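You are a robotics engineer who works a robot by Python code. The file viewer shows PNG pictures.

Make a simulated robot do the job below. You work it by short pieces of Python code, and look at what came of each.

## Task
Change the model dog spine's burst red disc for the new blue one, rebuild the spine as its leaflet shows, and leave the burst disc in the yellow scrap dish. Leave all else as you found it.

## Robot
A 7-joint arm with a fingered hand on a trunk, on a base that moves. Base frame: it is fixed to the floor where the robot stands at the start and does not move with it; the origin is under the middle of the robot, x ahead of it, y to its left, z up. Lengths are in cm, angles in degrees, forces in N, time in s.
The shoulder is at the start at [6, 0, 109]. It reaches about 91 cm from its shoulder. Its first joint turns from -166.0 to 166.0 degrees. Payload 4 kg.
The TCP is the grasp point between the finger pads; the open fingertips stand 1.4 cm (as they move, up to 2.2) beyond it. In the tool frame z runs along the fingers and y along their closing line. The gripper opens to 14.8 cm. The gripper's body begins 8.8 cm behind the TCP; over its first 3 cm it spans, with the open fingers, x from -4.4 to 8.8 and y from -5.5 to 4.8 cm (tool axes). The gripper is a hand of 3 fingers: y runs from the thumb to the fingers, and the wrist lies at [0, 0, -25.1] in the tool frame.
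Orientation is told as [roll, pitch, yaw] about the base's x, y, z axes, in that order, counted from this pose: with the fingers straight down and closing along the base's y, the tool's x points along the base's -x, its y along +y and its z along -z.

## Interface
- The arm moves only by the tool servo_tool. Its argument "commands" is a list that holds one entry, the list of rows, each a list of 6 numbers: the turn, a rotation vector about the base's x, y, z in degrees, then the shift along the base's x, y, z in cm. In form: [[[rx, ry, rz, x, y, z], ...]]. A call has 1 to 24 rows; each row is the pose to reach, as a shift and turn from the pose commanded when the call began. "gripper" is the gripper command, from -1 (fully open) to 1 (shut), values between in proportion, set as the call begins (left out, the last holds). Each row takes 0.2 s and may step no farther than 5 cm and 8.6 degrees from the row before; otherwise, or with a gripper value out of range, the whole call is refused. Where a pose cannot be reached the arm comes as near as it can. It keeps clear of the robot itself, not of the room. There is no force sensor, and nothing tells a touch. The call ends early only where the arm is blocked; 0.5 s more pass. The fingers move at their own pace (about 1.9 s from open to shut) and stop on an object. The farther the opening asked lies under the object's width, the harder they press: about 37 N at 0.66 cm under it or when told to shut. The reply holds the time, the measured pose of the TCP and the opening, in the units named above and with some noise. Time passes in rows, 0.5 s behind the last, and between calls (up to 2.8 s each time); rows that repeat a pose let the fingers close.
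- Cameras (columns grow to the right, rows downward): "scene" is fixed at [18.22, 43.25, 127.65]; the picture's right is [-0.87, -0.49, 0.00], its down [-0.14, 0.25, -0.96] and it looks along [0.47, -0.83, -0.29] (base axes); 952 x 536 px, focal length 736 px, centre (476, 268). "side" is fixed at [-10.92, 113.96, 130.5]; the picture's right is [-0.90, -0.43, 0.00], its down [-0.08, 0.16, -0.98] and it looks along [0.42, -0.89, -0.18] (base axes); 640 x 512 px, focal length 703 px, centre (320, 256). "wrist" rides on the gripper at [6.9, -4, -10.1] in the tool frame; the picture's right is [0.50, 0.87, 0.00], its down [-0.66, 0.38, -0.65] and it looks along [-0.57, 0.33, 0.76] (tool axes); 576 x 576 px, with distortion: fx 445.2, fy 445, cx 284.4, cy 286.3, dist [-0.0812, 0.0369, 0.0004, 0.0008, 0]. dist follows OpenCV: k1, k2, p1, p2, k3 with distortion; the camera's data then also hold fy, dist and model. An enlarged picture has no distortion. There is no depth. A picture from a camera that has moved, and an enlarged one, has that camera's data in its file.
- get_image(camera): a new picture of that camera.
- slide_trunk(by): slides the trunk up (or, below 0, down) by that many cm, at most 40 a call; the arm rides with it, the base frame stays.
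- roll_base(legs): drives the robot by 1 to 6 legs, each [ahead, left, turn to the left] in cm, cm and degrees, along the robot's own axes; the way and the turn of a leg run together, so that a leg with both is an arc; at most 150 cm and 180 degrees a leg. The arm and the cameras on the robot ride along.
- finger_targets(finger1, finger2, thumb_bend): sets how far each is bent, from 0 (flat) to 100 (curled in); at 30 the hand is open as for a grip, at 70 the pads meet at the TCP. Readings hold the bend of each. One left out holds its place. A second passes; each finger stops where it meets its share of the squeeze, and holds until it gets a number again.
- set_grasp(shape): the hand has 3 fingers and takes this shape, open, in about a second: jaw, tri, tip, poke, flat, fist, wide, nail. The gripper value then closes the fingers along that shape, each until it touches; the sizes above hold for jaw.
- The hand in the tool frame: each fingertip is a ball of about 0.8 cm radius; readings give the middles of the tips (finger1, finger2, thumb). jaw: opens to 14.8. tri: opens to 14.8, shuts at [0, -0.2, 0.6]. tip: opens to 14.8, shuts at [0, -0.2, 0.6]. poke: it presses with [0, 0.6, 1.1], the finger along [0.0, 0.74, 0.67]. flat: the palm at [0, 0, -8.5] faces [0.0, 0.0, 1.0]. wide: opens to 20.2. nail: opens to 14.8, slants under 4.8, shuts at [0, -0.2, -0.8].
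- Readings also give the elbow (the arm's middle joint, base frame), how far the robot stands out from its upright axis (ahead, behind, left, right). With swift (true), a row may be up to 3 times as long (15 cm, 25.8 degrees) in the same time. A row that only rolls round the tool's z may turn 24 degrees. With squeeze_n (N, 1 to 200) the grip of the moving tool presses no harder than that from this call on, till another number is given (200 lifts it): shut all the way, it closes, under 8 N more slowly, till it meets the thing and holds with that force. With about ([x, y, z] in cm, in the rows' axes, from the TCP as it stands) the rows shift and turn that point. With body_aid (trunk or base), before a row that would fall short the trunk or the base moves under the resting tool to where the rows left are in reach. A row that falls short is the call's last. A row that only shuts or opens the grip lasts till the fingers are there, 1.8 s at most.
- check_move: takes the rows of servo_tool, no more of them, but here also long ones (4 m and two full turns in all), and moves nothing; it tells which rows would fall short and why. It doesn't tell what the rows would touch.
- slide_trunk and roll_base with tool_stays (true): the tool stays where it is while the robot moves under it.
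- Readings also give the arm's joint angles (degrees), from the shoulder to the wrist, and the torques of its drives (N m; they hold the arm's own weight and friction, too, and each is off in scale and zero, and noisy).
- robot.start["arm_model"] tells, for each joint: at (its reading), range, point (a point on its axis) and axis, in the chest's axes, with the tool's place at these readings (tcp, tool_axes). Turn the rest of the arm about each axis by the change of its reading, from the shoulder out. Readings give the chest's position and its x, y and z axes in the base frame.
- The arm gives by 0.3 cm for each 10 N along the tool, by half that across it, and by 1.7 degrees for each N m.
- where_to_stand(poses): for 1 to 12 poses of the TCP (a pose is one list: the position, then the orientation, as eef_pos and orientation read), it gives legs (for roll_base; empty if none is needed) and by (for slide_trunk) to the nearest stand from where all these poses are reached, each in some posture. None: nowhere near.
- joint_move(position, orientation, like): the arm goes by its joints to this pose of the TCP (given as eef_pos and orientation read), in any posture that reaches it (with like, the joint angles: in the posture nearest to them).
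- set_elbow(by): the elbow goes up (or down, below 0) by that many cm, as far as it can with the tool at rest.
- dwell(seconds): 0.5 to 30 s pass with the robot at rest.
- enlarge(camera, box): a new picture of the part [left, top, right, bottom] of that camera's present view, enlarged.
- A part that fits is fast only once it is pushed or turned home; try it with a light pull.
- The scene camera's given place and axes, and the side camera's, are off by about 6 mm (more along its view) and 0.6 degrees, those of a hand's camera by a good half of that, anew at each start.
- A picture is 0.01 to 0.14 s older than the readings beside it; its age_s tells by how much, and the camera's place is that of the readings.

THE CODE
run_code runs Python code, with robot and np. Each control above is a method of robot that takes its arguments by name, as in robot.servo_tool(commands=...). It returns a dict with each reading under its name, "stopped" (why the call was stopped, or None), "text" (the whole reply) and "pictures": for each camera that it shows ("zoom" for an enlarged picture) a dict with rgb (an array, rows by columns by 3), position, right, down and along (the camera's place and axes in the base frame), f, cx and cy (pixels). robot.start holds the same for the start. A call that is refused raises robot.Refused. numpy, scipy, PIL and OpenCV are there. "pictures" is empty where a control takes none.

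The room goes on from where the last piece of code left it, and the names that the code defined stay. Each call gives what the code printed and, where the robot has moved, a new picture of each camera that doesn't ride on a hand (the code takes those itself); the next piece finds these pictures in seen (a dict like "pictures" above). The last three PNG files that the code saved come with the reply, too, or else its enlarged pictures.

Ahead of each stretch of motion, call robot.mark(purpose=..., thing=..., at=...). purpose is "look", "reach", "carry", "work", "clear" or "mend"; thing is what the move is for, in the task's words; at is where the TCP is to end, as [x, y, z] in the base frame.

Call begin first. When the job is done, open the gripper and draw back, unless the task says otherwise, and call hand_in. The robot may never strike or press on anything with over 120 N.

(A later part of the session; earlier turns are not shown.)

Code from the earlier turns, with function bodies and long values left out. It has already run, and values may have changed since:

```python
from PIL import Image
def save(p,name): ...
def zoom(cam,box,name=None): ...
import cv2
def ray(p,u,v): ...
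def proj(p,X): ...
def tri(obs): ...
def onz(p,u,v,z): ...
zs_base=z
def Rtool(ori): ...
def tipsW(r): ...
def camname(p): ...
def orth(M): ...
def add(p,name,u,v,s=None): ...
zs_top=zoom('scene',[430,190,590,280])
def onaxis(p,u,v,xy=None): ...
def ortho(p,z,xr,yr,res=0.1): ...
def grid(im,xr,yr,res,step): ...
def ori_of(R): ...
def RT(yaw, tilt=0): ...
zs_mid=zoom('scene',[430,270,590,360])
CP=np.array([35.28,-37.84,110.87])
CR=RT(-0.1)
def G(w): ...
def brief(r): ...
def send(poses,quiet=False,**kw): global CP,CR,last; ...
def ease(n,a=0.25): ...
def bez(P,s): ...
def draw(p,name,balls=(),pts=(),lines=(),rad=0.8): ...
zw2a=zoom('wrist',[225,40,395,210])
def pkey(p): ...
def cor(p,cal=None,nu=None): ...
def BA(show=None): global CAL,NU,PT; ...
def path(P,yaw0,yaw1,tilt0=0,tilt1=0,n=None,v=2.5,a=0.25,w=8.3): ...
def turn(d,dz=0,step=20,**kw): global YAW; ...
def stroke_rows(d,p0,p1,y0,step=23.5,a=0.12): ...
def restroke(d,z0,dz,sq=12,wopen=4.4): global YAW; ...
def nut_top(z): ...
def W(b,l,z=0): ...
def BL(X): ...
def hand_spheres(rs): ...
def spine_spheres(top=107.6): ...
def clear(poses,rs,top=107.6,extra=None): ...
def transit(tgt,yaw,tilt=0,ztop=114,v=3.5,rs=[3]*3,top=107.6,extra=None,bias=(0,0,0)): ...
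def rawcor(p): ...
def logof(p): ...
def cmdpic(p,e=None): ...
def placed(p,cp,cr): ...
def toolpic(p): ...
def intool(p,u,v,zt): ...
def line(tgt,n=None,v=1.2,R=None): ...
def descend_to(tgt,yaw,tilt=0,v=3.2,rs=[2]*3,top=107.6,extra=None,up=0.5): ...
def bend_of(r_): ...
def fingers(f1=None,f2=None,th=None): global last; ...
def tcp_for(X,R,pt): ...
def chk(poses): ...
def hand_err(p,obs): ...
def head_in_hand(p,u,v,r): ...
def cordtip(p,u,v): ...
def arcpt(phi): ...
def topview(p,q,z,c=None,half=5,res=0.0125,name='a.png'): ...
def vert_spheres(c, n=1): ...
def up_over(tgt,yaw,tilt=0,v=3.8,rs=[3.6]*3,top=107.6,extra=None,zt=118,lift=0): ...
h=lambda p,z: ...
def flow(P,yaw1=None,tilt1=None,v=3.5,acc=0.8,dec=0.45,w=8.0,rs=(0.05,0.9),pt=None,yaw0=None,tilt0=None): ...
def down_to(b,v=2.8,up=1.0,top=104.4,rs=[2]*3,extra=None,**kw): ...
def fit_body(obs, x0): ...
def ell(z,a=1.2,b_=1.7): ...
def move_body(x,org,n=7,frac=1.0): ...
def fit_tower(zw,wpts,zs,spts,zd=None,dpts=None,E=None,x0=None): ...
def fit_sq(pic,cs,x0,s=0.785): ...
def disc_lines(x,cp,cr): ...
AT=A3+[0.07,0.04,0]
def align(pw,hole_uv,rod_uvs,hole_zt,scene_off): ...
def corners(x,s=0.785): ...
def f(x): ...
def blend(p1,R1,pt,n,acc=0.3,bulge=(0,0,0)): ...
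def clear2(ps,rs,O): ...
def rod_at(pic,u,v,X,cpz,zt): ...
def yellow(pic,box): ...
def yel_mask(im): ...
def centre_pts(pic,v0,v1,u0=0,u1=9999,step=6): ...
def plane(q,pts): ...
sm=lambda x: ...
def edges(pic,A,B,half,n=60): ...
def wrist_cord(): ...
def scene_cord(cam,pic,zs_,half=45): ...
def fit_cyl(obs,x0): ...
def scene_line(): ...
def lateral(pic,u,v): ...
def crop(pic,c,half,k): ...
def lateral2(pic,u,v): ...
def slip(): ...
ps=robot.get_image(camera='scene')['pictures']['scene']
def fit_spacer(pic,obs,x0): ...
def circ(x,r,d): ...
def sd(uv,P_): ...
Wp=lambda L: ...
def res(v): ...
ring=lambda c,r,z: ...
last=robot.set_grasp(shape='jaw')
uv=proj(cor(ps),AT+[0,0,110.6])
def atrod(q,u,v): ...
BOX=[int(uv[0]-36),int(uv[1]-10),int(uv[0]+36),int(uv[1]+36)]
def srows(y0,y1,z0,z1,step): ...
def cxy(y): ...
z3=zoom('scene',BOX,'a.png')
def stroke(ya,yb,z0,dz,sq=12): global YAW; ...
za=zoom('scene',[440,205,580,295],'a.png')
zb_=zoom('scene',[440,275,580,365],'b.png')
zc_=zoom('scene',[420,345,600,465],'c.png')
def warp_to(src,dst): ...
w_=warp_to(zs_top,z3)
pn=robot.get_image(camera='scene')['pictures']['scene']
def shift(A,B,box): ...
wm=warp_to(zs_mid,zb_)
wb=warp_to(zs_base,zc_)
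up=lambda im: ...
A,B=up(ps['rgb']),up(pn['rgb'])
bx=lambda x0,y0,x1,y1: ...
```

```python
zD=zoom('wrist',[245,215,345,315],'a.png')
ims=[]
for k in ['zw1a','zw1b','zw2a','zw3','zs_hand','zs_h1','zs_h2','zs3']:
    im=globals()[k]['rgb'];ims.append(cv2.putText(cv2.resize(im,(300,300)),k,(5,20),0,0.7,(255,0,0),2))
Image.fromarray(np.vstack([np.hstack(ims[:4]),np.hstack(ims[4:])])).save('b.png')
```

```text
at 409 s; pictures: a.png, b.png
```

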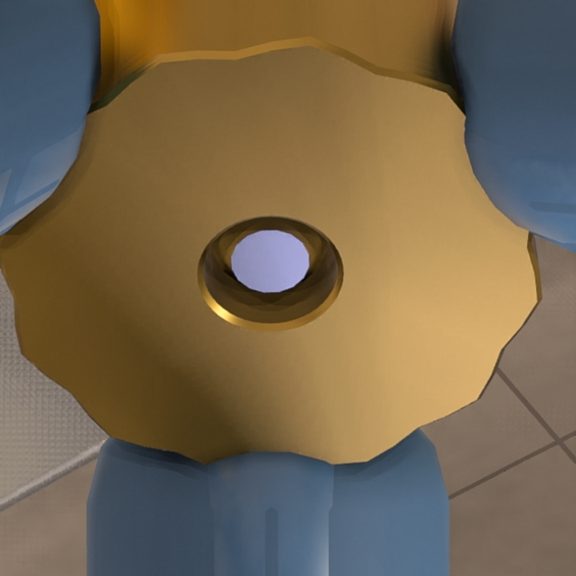

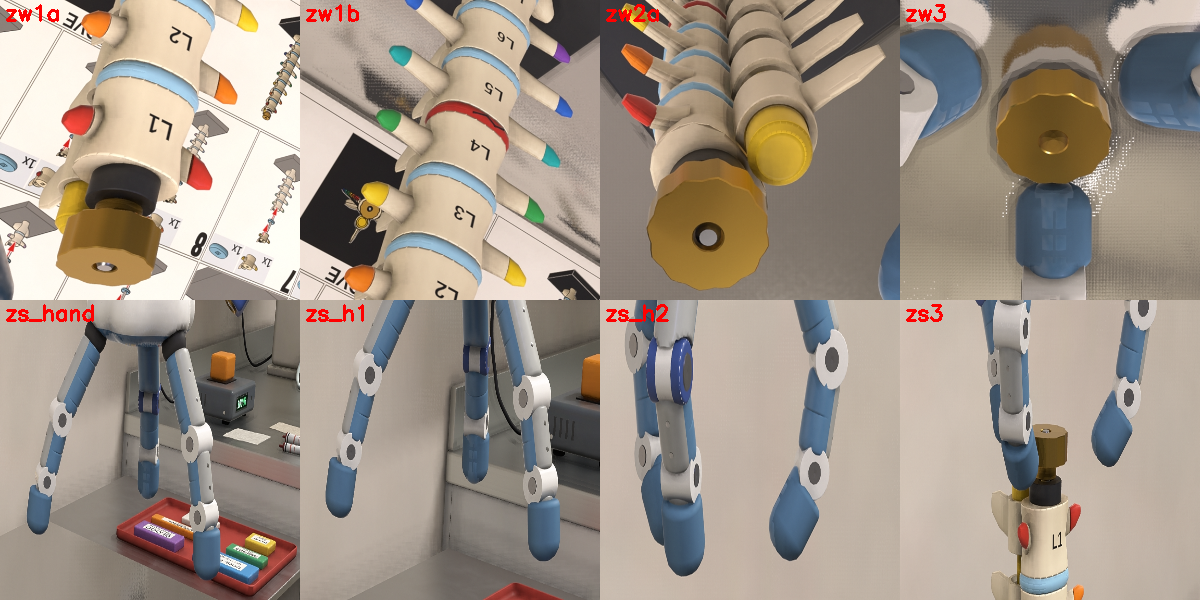

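```python
robot.mark(purpose='work',thing='brass nut',at=[float(x) for x in h(cxy(-205),110.48)])
r=stroke(85,-205,110.72,-0.24)
z3=zoom('scene',BOX,'a.png')
zD=zoom('wrist',[245,215,345,315],'b.png')
def base_check():
    global pn
    pn=robot.get_image(camera='scene')['pictures']['scene'];B=up(pn['rgb'])
    print([(n,(shift(A,B,bx(*b_))[0]/4).round(2)) for n,b_ in [('text',(515,418,575,456)),('right',(565,405,588,430)),('front',(495,440,515,465))]])
base_check()
```

```text
t 415.0 pos [56.95, -36.36, 110.61] err [ 0.093 -0.11  -0.11 ] ori [0.0, -0.1, 85.2] rerr [ 0.1  -0.01  0.2 ] w 2.19 stopped None
   q [64.2, 53.8, 89.9, 75.3, -54.6, 98.5, -161.5] tq [0.62, -10.88, 5.12, -4.37, -0.24, 0.12, 0.0] bend [64.0, 64.0, 64.0] tips [[1.6, 0.88, 0.62], [-1.77, 1.02, 0.56], [-0.02, -1.88, 0.66]]
t 418.6 pos [56.96, -36.32, 110.6] err [ 0.086 -0.133  0.12 ] ori [-0.3, -0.1, 154.8] rerr [ 0.31 -0.04 -0.2 ] w 2.17 stopped None
   q [42.7, 27.8, 32.3, 75.5, -14.4, 80.8, 103.9] tq [0.89, -9.36, 0.65, -5.97, -0.27, 0.82, 0.0] bend [65.0, 64.0, 64.0] tips [[1.56, 0.87, 0.48], [-1.63, 0.95, 0.6], [0.03, -1.78, 0.63]]
[('text', array([ 0., -0.], dtype=float32)), ('right', array([ 0.02, -0.  ], dtype=float32)), ('front', array([ 0., -0.], dtype=float32))]
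at 419 s; pictures: scene, side, a.png, b.png
```

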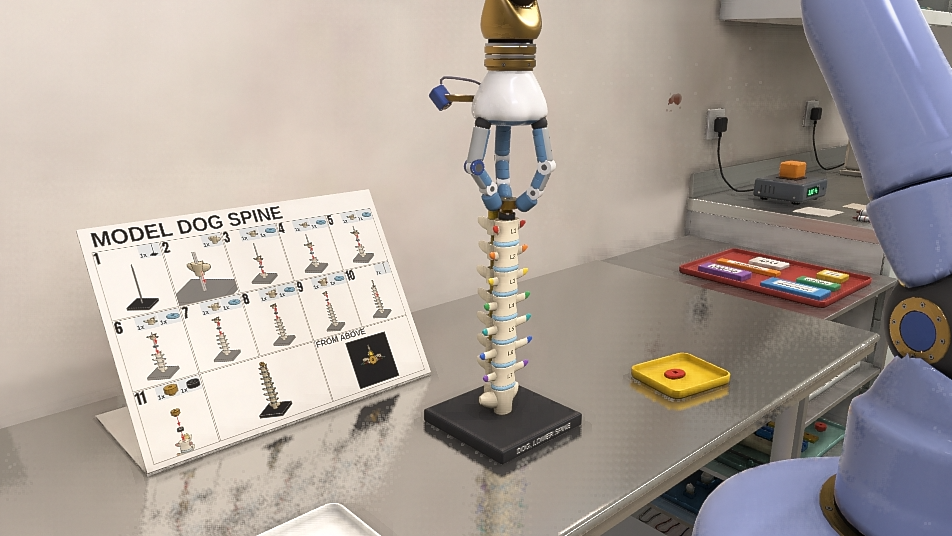

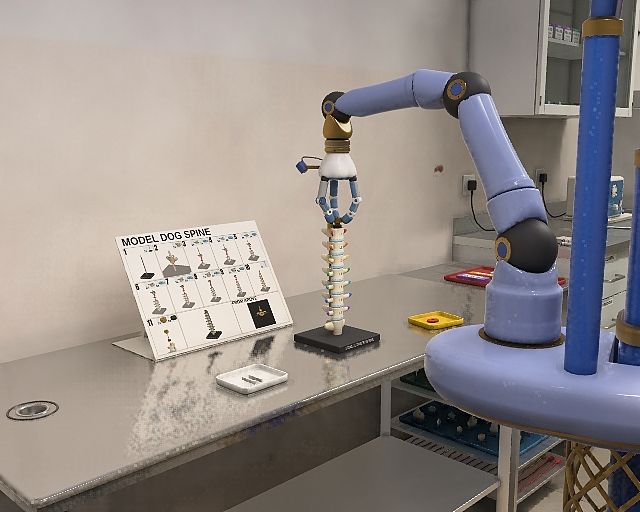

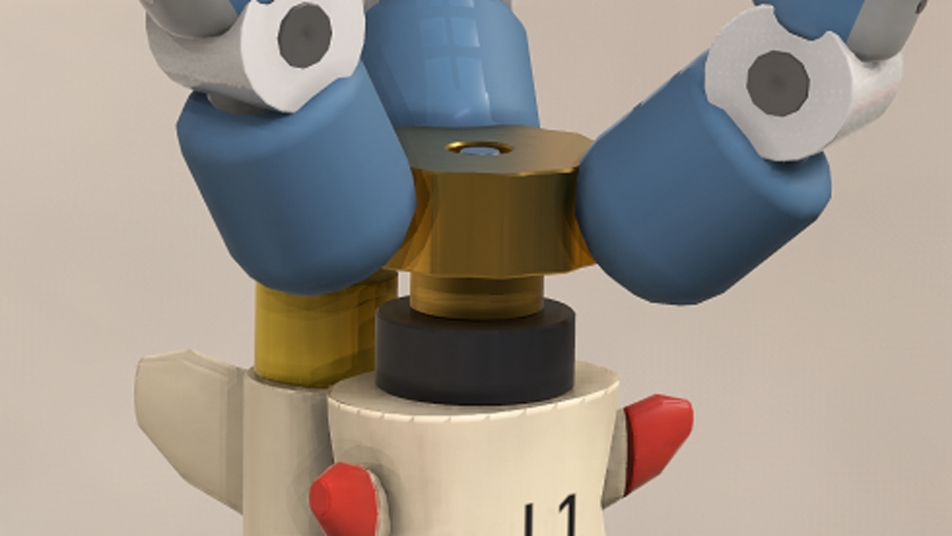

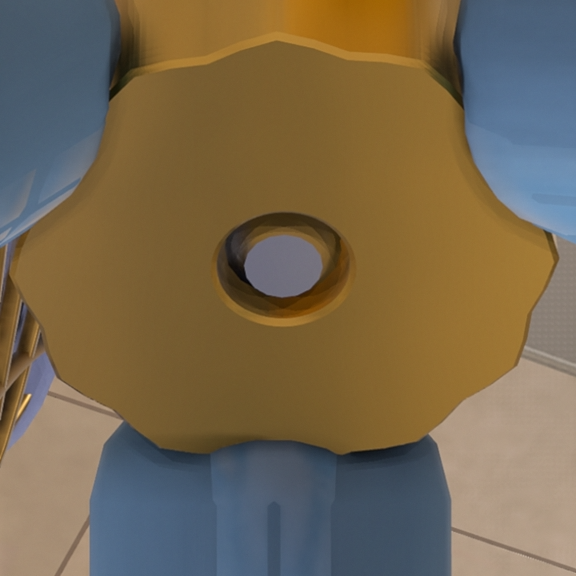

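```python
robot.mark(purpose='work',thing='brass nut',at=[float(x) for x in h(cxy(-270),110.5)])
n=6
r=send([(h(cxy(-205-65*s)+[0,0.03,0],110.48+0.02*s),RT(-205-65*s)) for s in ease(n,0.2)]);YAW=-270
z3=zoom('scene',BOX,'a.png')
zD2=zoom('wrist',[245,215,345,315],'b.png')
base_check()
```

```text
t 420.1 pos [56.92, -36.35, 110.58] err [ 0.043 -0.205  0.08 ] ori [-0.1, 0.0, 90.1] rerr [ 0.  -0.1  0.1] w 2.18 stopped None
   q [34.6, 25.9, 19.5, 75.8, -8.4, 79.7, 164.6] tq [-0.14, -9.42, 0.5, -6.48, 0.0, 0.34, 0.03] bend [65.0, 64.0, 64.0] tips [[1.55, 0.84, 0.56], [-1.6, 0.96, 0.63], [-0.02, -1.96, 0.64]]
[('text', array([ 0., -0.], dtype=float32)), ('right', array([ 0.01, -0.  ], dtype=float32)), ('front', array([-0.03, -0.  ], dtype=float32))]
at 420 s; pictures: scene, side, a.png, b.png
```

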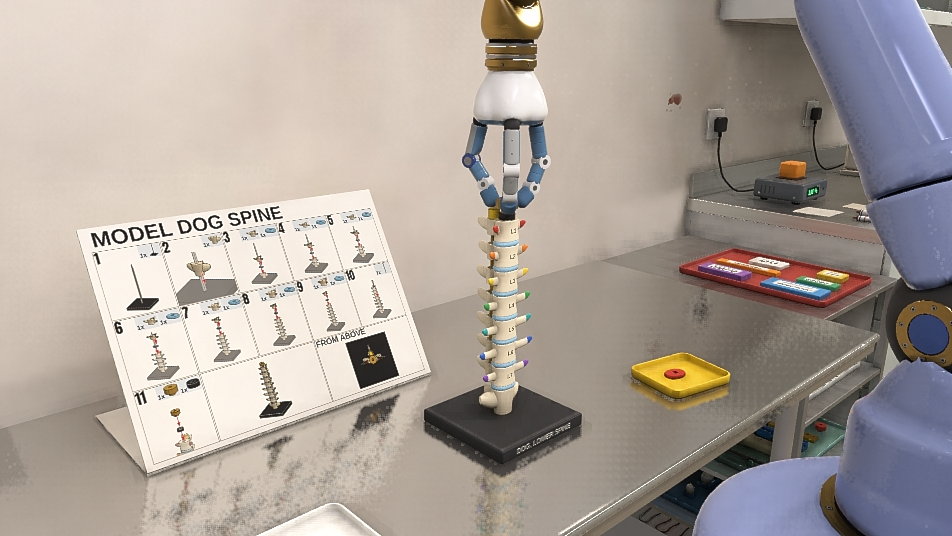

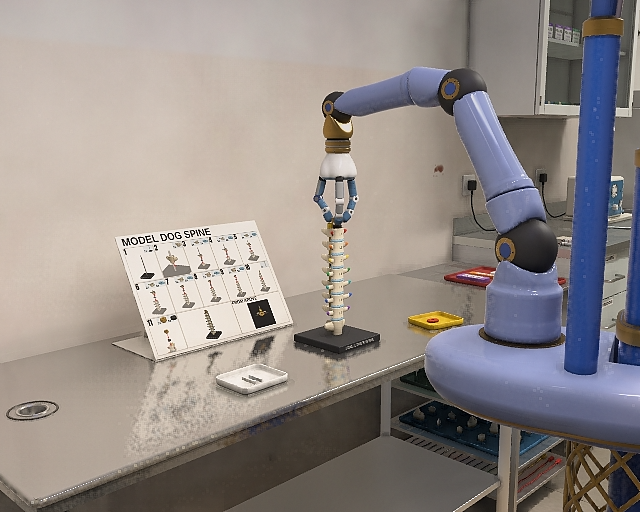

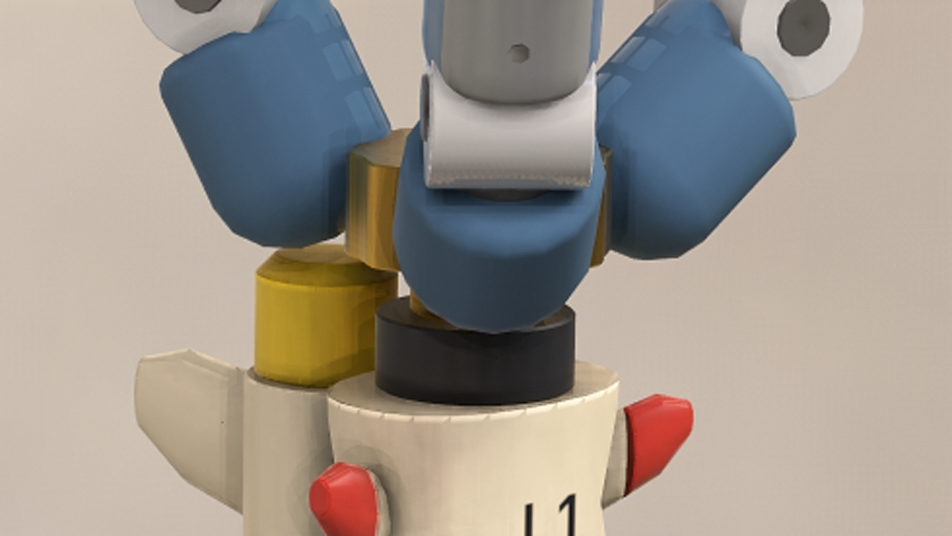

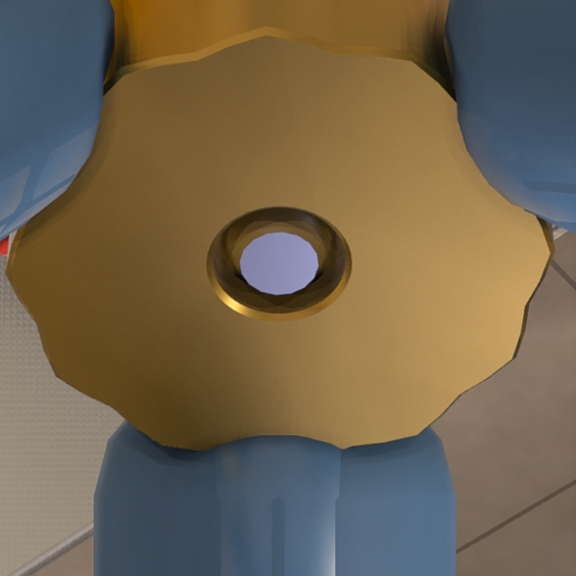

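```python
robot.mark(purpose='work',thing='brass nut',at=[float(x) for x in h(cxy(-165),110.52)])
r=stroke(-135,-165,110.56,-0.04)
z3=zoom('scene',BOX,'a.png')
zD3=zoom('wrist',[245,215,345,315],'b.png')
base_check()
```

```text
t 424.5 pos [56.8, -36.27, 110.56] err [-0.07  -0.068  0.   ] ori [-0.2, 0.1, -134.9] rerr [0.21 0.07 0.1 ] w 2.31 stopped None
   q [51.3, 31.2, 47.0, 75.7, -22.2, 82.6, 39.2] tq [0.41, -10.53, 2.25, -7.09, -0.06, -0.34, -0.01] bend [63.0, 64.0, 64.0] tips [[1.69, 1.0, 0.58], [-1.77, 0.99, 0.56], [0.03, -1.92, 0.59]]
t 425.4 pos [56.85, -36.24, 110.55] err [-0.021 -0.044  0.03 ] ori [-0.2, 0.0, -165.0] rerr [ 0.19  0.05 -0.  ] w 2.33 stopped None
   q [47.0, 29.2, 39.5, 75.7, -18.1, 81.5, 66.3] tq [0.51, -10.86, 1.42, -8.71, -0.5, -0.46, -0.04] bend [64.0, 64.0, 64.0] tips [[1.74, 0.93, 0.64], [-1.62, 1.09, 0.43], [0.01, -1.79, 0.62]]
[('text', array([0., 0.], dtype=float32)), ('right', array([ 0.01, -0.  ], dtype=float32)), ('front', array([-0.01, -0.02], dtype=float32))]
at 425 s; pictures: scene, side, a.png, b.png
```

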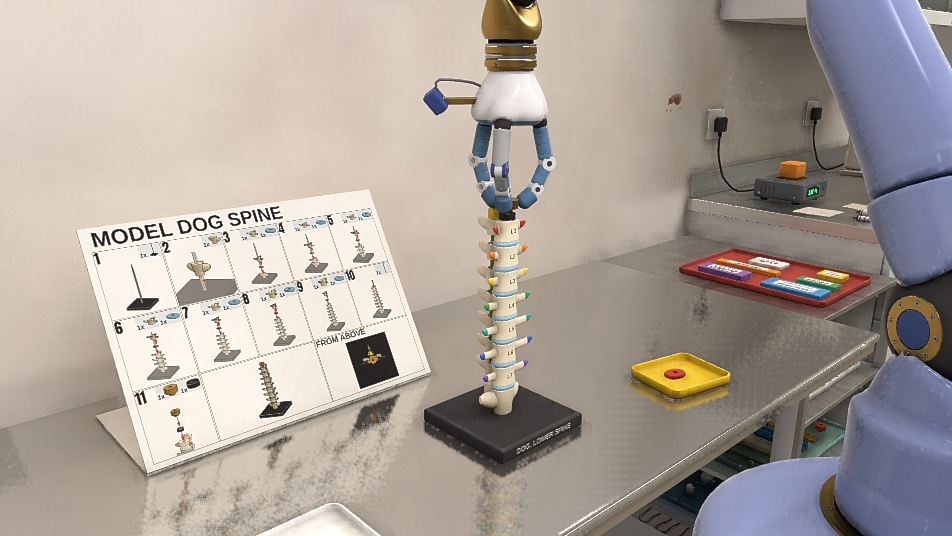

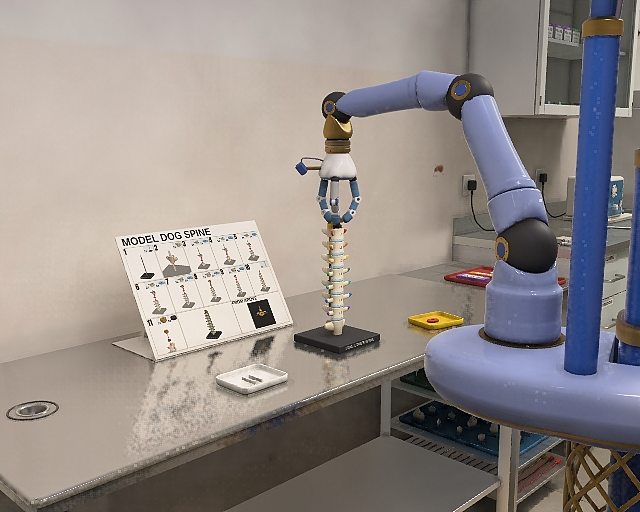

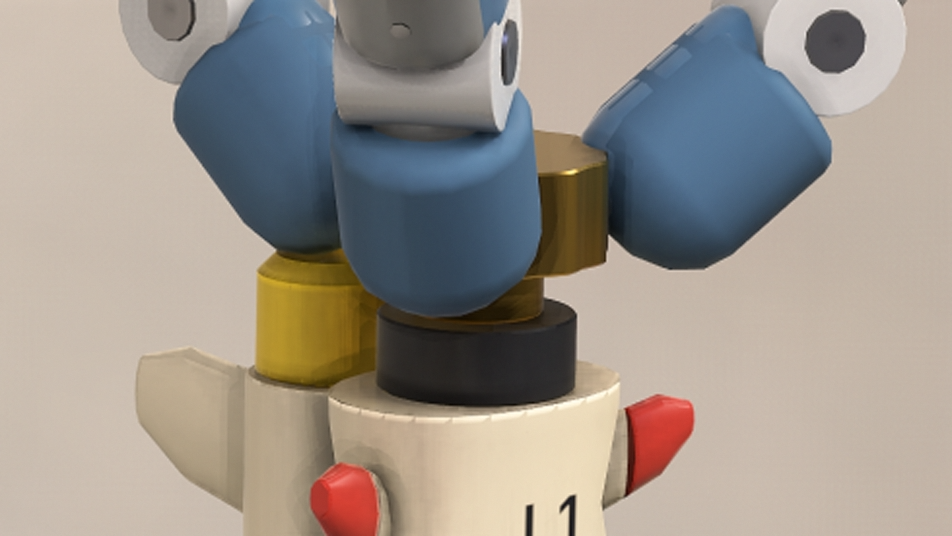

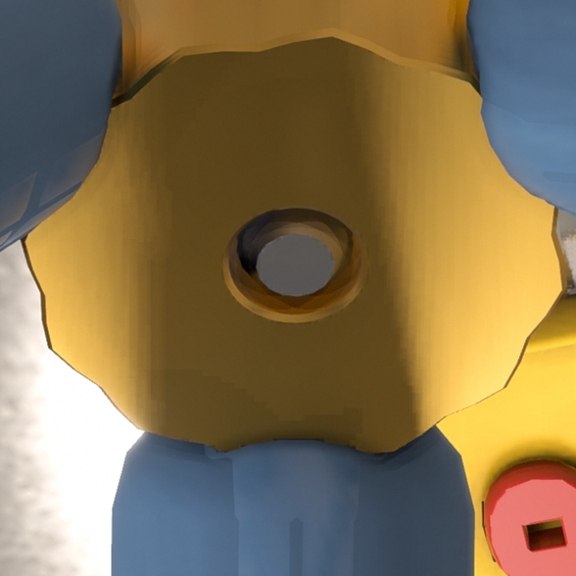

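```python
def more(d,dz=0,off=(0,0,0)):
    global YAW
    y0=YAW;p0=CP.copy();n=max(3,int(abs(d)/9))
    r=send([(p0+(np.array(off)+[0,0,dz])*s,RT(y0+d*s)) for s in ease(n,0.2)]);YAW=y0+d;return r
robot.mark(purpose='work',thing='brass nut',at=[float(x) for x in CP+[0,-0.05,-0.04]])
r=more(-30,-0.04,(0,-0.05,0))
z3=zoom('scene',BOX,'a.png')
zD4=zoom('wrist',[245,215,345,315],'b.png')
base_check()
```

```text
t 426.5 pos [56.99, -36.18, 110.4] err [ 0.119  0.066 -0.08 ] ori [-0.4, 0.1, 165.0] rerr [ 0.36 -0.2   0.  ] w 2.41 stopped None
   q [44.0, 28.0, 34.1, 75.9, -15.1, 80.6, 94.5] tq [1.12, -10.62, 0.79, -7.32, -0.57, 0.59, -0.03] bend [64.0, 64.0, 64.0] tips [[1.77, 1.0, 0.46], [-1.73, 0.98, 0.47], [-0.01, -1.72, 0.5]]
[('text', array([ 0., -0.], dtype=float32)), ('right', array([ 0.02, -0.  ], dtype=float32)), ('front', array([-0.02, -0.01], dtype=float32))]
at 426 s; pictures: scene, side, a.png, b.png
```

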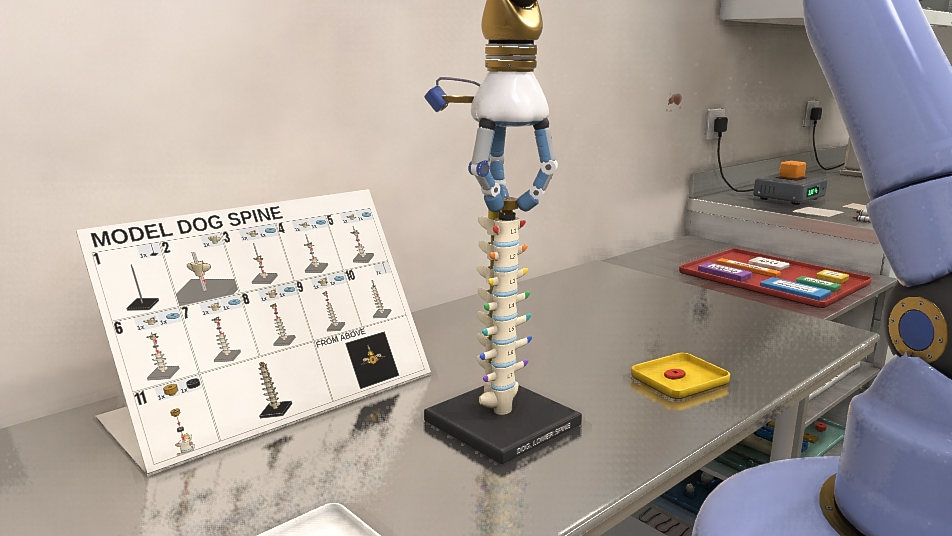

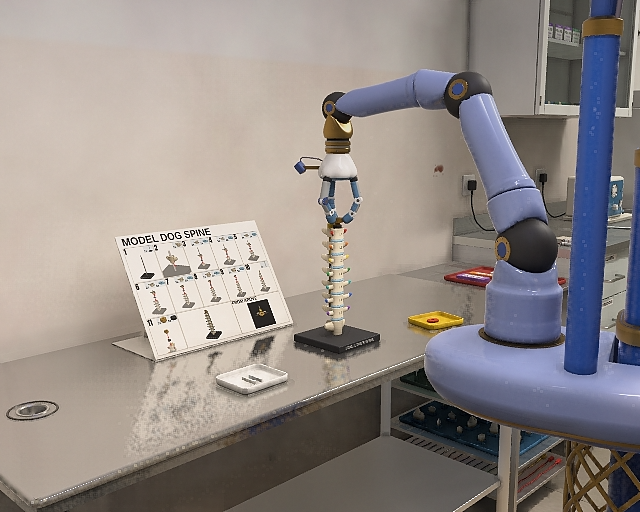

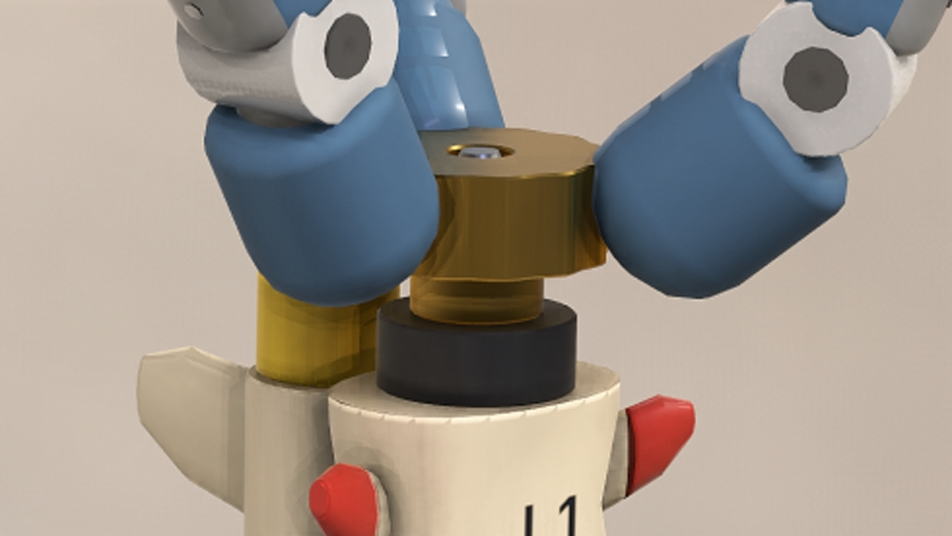

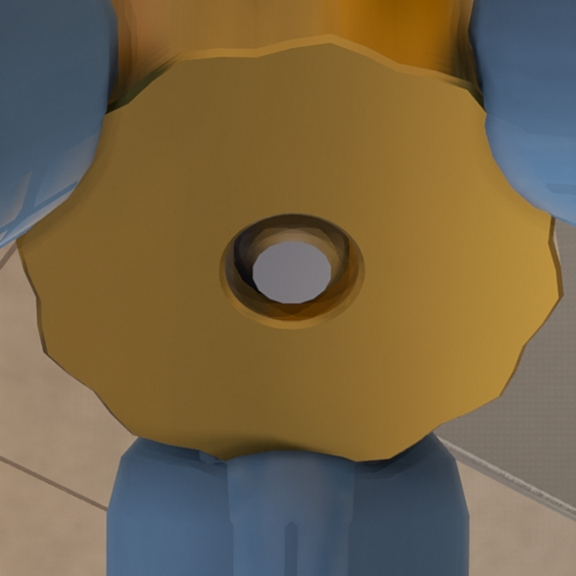

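```python
robot.mark(purpose='work',thing='brass nut',at=[float(x) for x in CP+[0,0.05,0]])
r=more(-40,0.0,(0,0.06,0))
z3b=zoom('scene',BOX,'a.png')
zD5=zoom('wrist',[245,215,345,315],'b.png')
base_check()
```

```text
t 427.7 pos [57.01, -36.23, 110.41] err [ 0.139 -0.044 -0.07 ] ori [-0.1, -0.1, 125.4] rerr [ 0.14 -0.02  0.4 ] w 2.39 stopped None
   q [39.5, 26.8, 27.2, 75.7, -11.9, 80.2, 131.8] tq [0.88, -11.43, 0.18, -7.14, -0.45, 0.68, -0.01] bend [64.0, 64.0, 64.0] tips [[1.59, 1.01, 0.52], [-1.56, 1.02, 0.57], [-0.02, -1.78, 0.68]]
[('text', array([ 0.01, -0.  ], dtype=float32)), ('right', array([ 0.02, -0.  ], dtype=float32)), ('front', array([-0.02, -0.02], dtype=float32))]
at 428 s; pictures: scene, side, a.png, b.png
```

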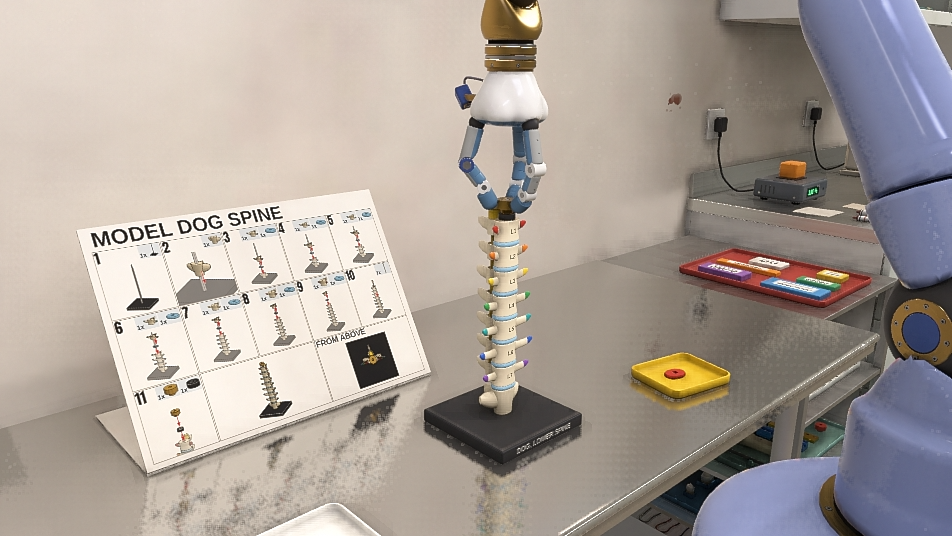

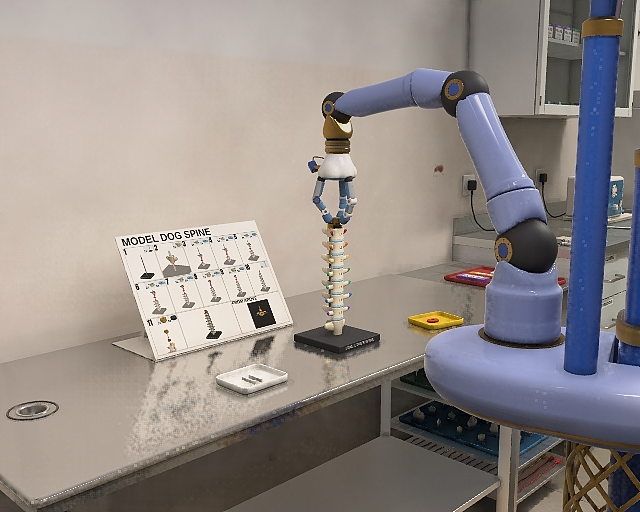

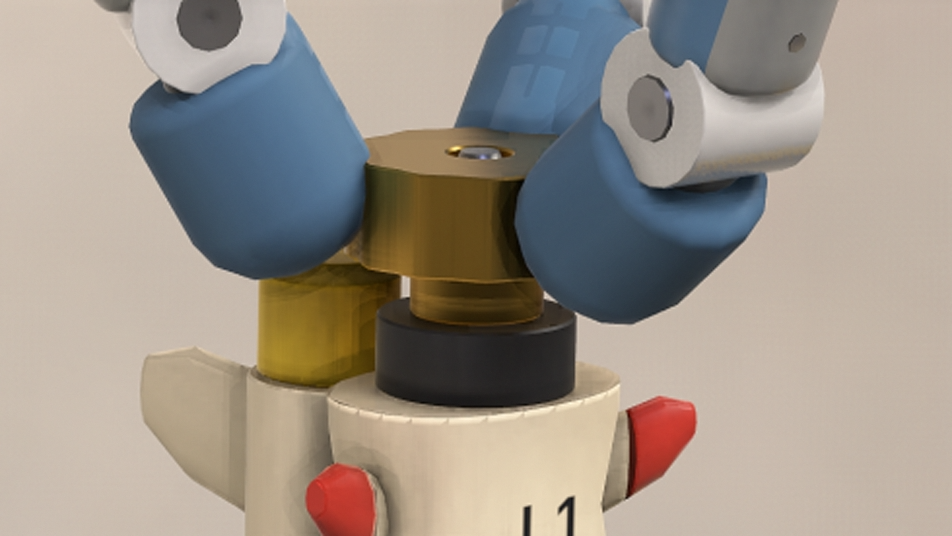

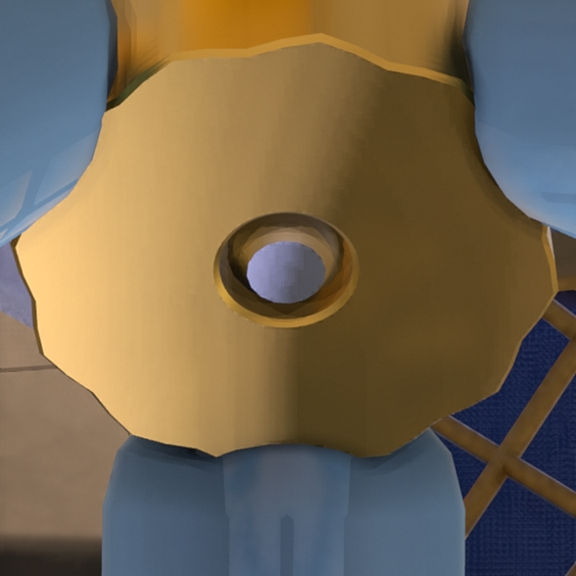

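```python
r=more(-35,-0.03,(0,0.02,0))
z3c=zoom('scene',BOX,'a.png')
zD6=zoom('wrist',[245,215,345,315],'b.png')
base_check()
Image.fromarray(zw2a['rgb'][330:570,90:330]).resize((720,720),Image.LANCZOS).save('c.png')
```

```text
t 428.7 pos [57.18, -36.35, 110.48] err [ 0.309 -0.184  0.03 ] ori [0.3, -0.1, 90.3] rerr [0.1 0.3 0.3] w 2.38 stopped None
   q [34.0, 26.1, 19.0, 75.4, -8.4, 80.0, 164.4] tq [0.53, -10.32, 0.06, -7.07, -0.45, 0.86, 0.07] bend [64.0, 64.0, 64.0] tips [[1.69, 0.99, 0.51], [-1.58, 1.12, 0.51], [0.07, -1.85, 0.47]]
[('text', array([ 0., -0.], dtype=float32)), ('right', array([0.02, 0.  ], dtype=float32)), ('front', array([-0.01, -0.02], dtype=float32))]
at 429 s; pictures: scene, side, a.png, b.png, c.png
```

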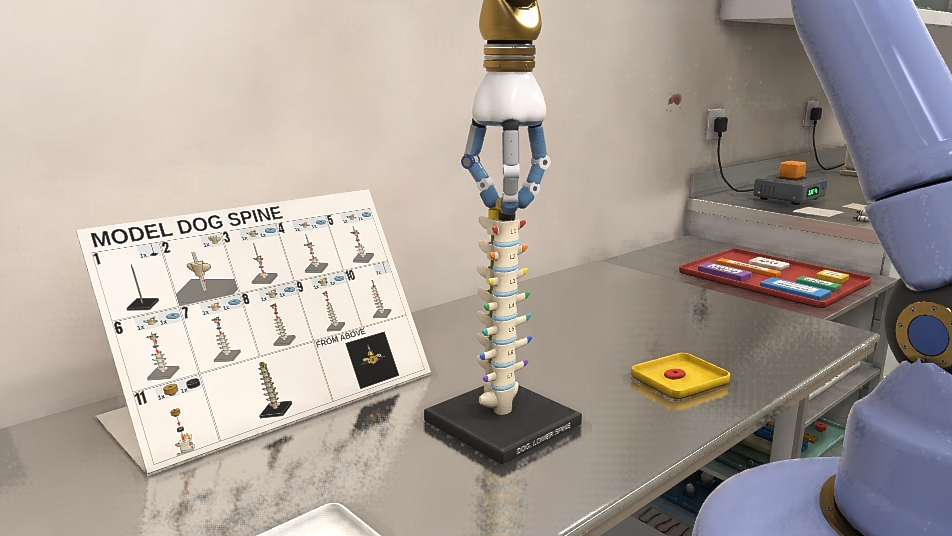

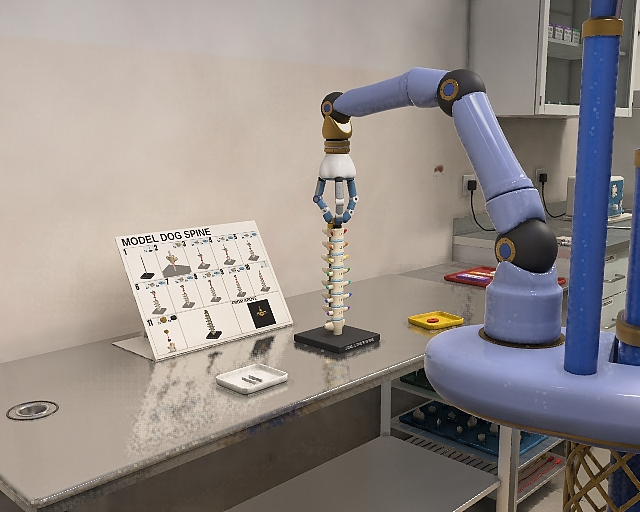

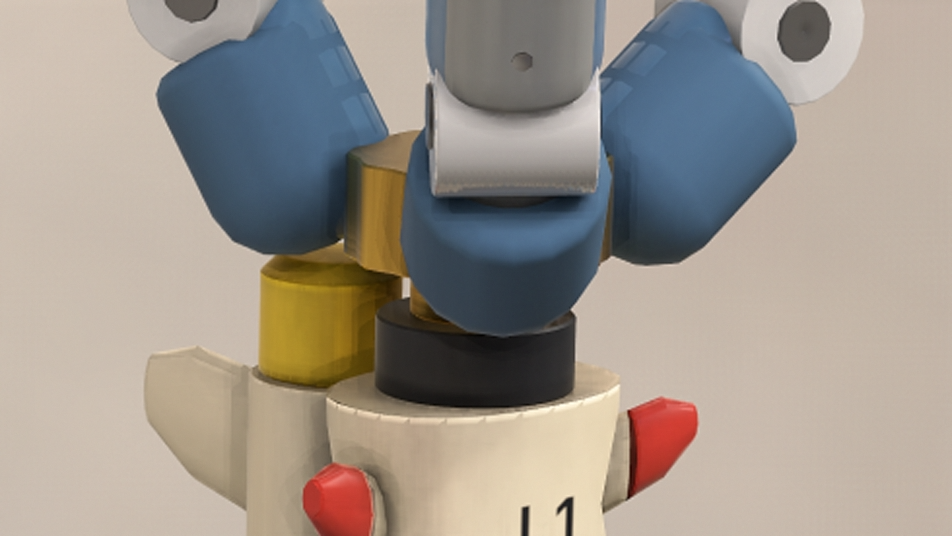

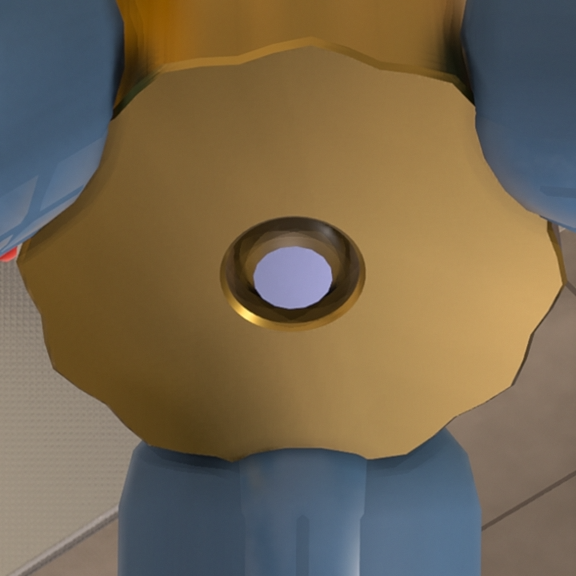

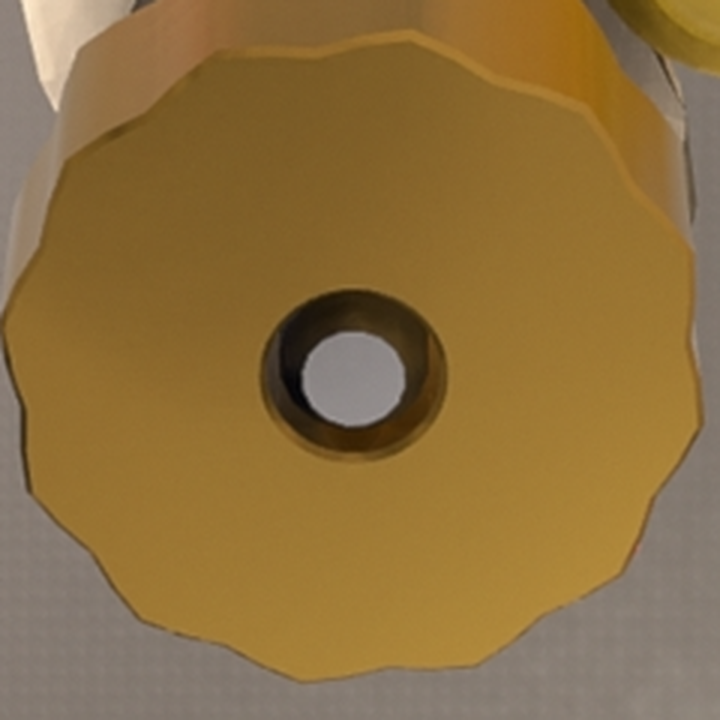

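```python
robot.mark(purpose='work',thing='brass nut',at=[float(x) for x in h(cxy(-220),110.48)])
r=stroke(-200,-220,110.52,-0.04)
z3d=zoom('scene',BOX,'a.png')
zD7=zoom('wrist',[245,215,345,315],'b.png')
base_check()
```

```text
t 432.2 pos [56.9, -36.26, 110.54] err [ 0.027 -0.072  0.02 ] ori [0.0, 0.1, 159.9] rerr [-0.03 -0.09 -0.1 ] w 2.35 stopped None
   q [43.9, 28.0, 34.3, 75.7, -15.5, 80.8, 99.7] tq [0.47, -10.91, 1.34, -7.28, -0.15, 0.23, -0.07] bend [64.0, 64.0, 64.0] tips [[1.53, 0.96, 0.61], [-1.63, 1.03, 0.5], [-0.07, -1.91, 0.64]]
t 433.0 pos [56.96, -36.21, 110.56] err [ 0.086 -0.026  0.08 ] ori [-0.1, 0.1, 140.2] rerr [ 0.01 -0.14  0.2 ] w 2.34 stopped None
   q [41.0, 27.1, 29.5, 75.9, -13.1, 80.3, 117.8] tq [0.02, -10.72, 1.23, -7.26, -0.06, -0.3, 0.07] bend [64.0, 65.0, 64.0] tips [[1.8, 0.73, 0.55], [-1.49, 1.25, 0.51], [-0.07, -1.91, 0.64]]
[('text', array([0.01, 0.  ], dtype=float32)), ('right', array([ 0.02, -0.  ], dtype=float32)), ('front', array([-0.01, -0.02], dtype=float32))]
at 433 s; pictures: scene, side, a.png, b.png
```

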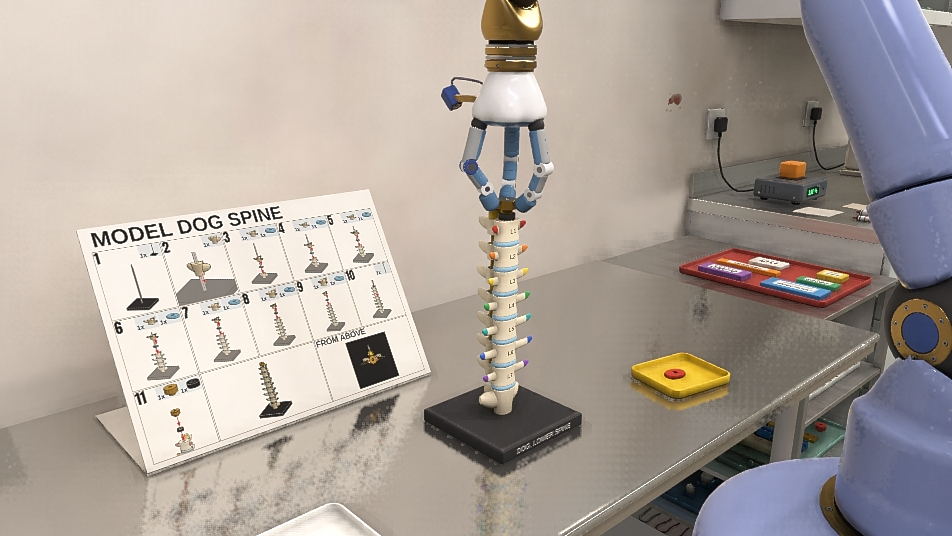

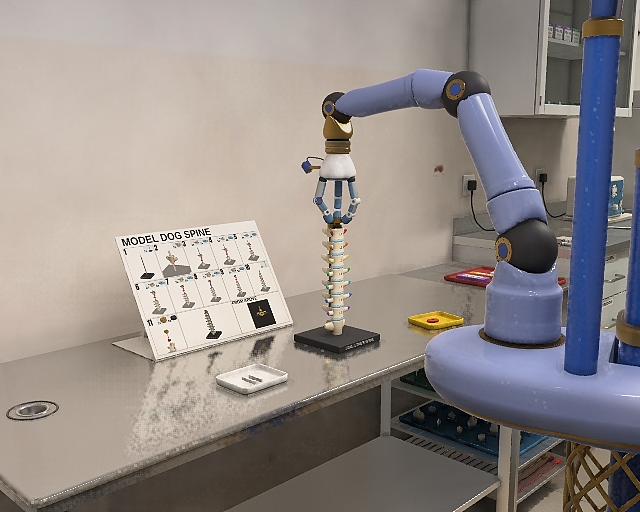

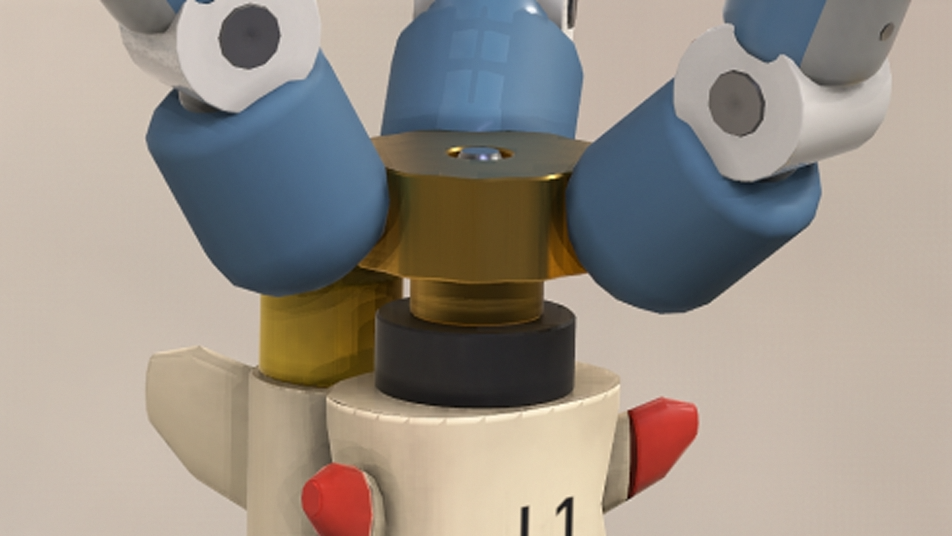

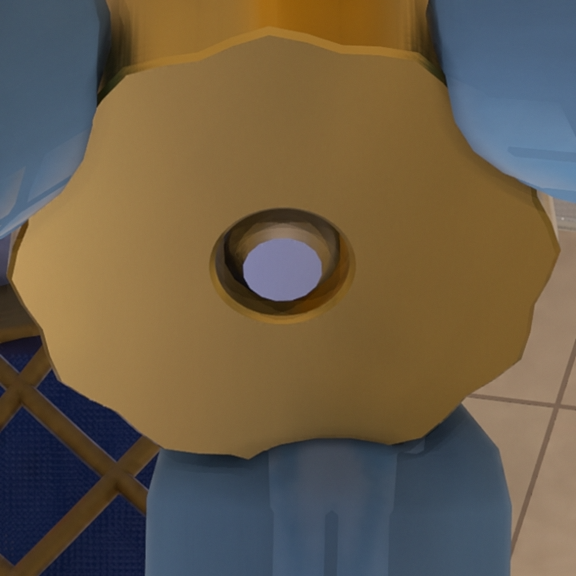

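```python
robot.mark(purpose='work',thing='brass nut',at=[float(x) for x in CP+[0,0,0.28]])
p0=CP.copy()
r=send([(p0+[0,0,0.14],CR),(p0+[0,0,0.28],CR)])
z3e=zoom('scene',BOX,'a.png')
base_check()
print('nut',shift(z3d['rgb'],z3e['rgb'],(405,255,555,335)),'L1',shift(z3d['rgb'],z3e['rgb'],(300,380,700,530)),'finger',shift(z3d['rgb'],z3e['rgb'],(690,50,800,160)))
```

```text
t 433.6 pos [57.09, -36.44, 110.57] err [ 0.216 -0.256 -0.19 ] ori [-0.2, 0.0, 140.3] rerr [ 0.15 -0.13  0.3 ] w 2.35 stopped None
   q [41.1, 27.0, 29.6, 75.8, -13.0, 80.4, 117.5] tq [0.38, -12.15, 1.12, -9.3, -0.22, 0.24, 0.08] bend [65.0, 65.0, 64.0] tips [[1.68, 0.79, 0.45], [-1.67, 1.06, 0.48], [-0.07, -1.91, 0.64]]
[('text', array([ 0., -0.], dtype=float32)), ('right', array([ 0.02, -0.  ], dtype=float32)), ('front', array([-0.02, -0.  ], dtype=float32))]
nut (array([-0.11,  0.02], dtype=float32), 0.992) L1 (array([ 0.12, -0.  ], dtype=float32), 0.999) finger (array([-3.66, -6.22], dtype=float32), 0.993)
at 434 s; pictures: scene, side, a.png
```

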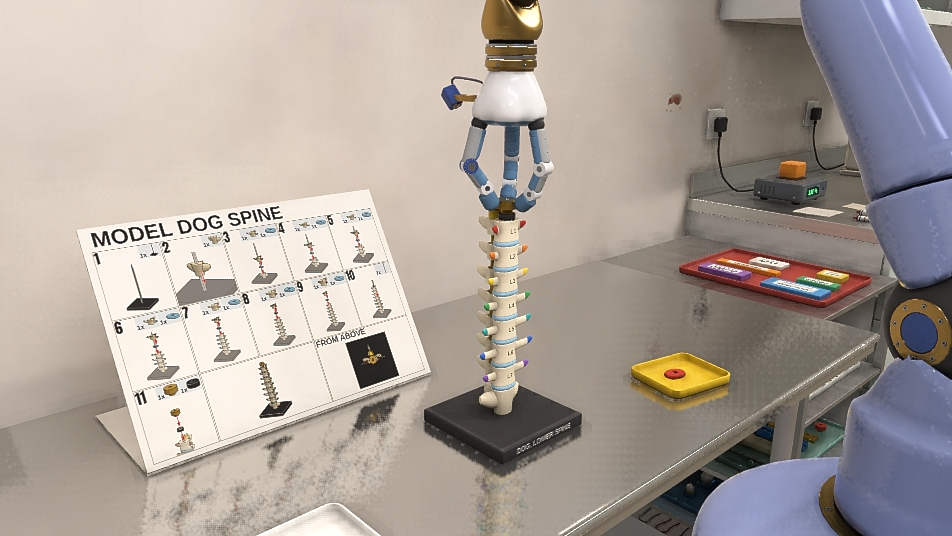

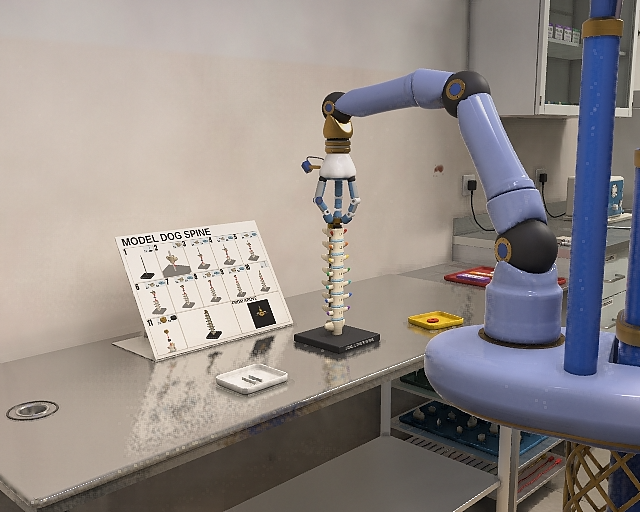

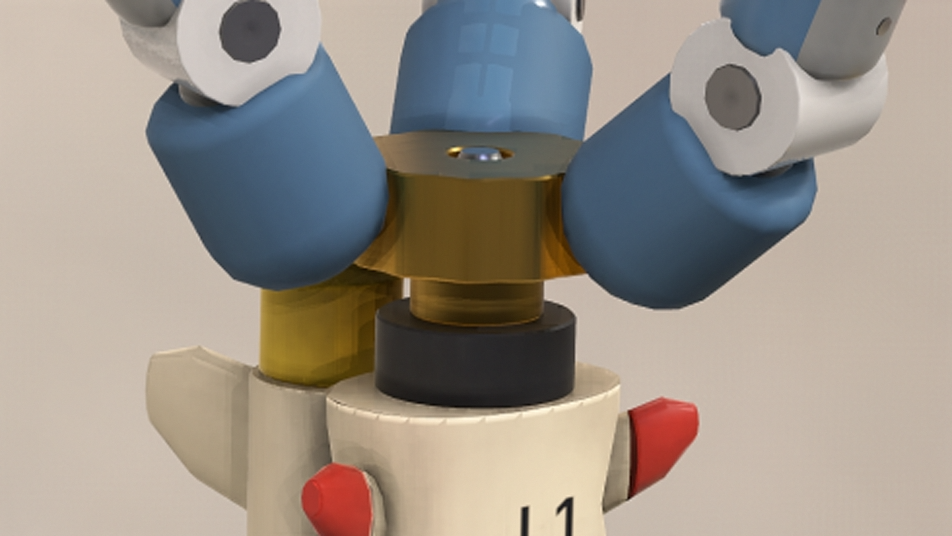

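```python
zz=zoom('scene',[int(uv[0]-36),int(uv[1]-10),int(uv[0]+36),int(uv[1]+36)])
w_=warp_to(zs_top,zz);print(zs_top['f'],zz['f'])
cr=lambda im,dx=0:cv2.resize(im[120:340,380+dx:580+dx],None,fx=3,fy=3,interpolation=cv2.INTER_CUBIC)
Image.fromarray(np.hstack([cr(w_,5),cr(zz['rgb'])])).save('a.png')
zD8=zoom('wrist',[245,215,345,315],'b.png')
def hole(pic,guess,rr):
    g=cv2.cvtColor(pic['rgb'],cv2.COLOR_RGB2GRAY)
    u,v=guess;return cv2.resize(pic['rgb'][v-rr:v+rr,u-rr:u+rr],(600,600),interpolation=cv2.INTER_CUBIC)
print(zw2a['f'],zw2a['cx'],zw2a['cy'])
o,d=ray(zw2a,208,455);print('view angle start',np.degrees(np.arccos(-d[2])),np.linalg.norm(o-h(AT,110.2)))
o,d=ray(zD8,282,266);print('view angle now',np.degrees(np.arccos(-d[2])),np.linalg.norm(o-h(AT,110.2)))
Image.fromarray(np.hstack([hole(zw2a,(208,455),40),hole(zD8,(282,266),95)])).save('c.png')
```

```text
4381.1 8579.8
1453.0 202.4 825.7
view angle start 26.67959008914396 17.73727353288075
view angle now 37.539578446572825 13.150095289839626
at 434 s; pictures: a.png, b.png, c.png
```

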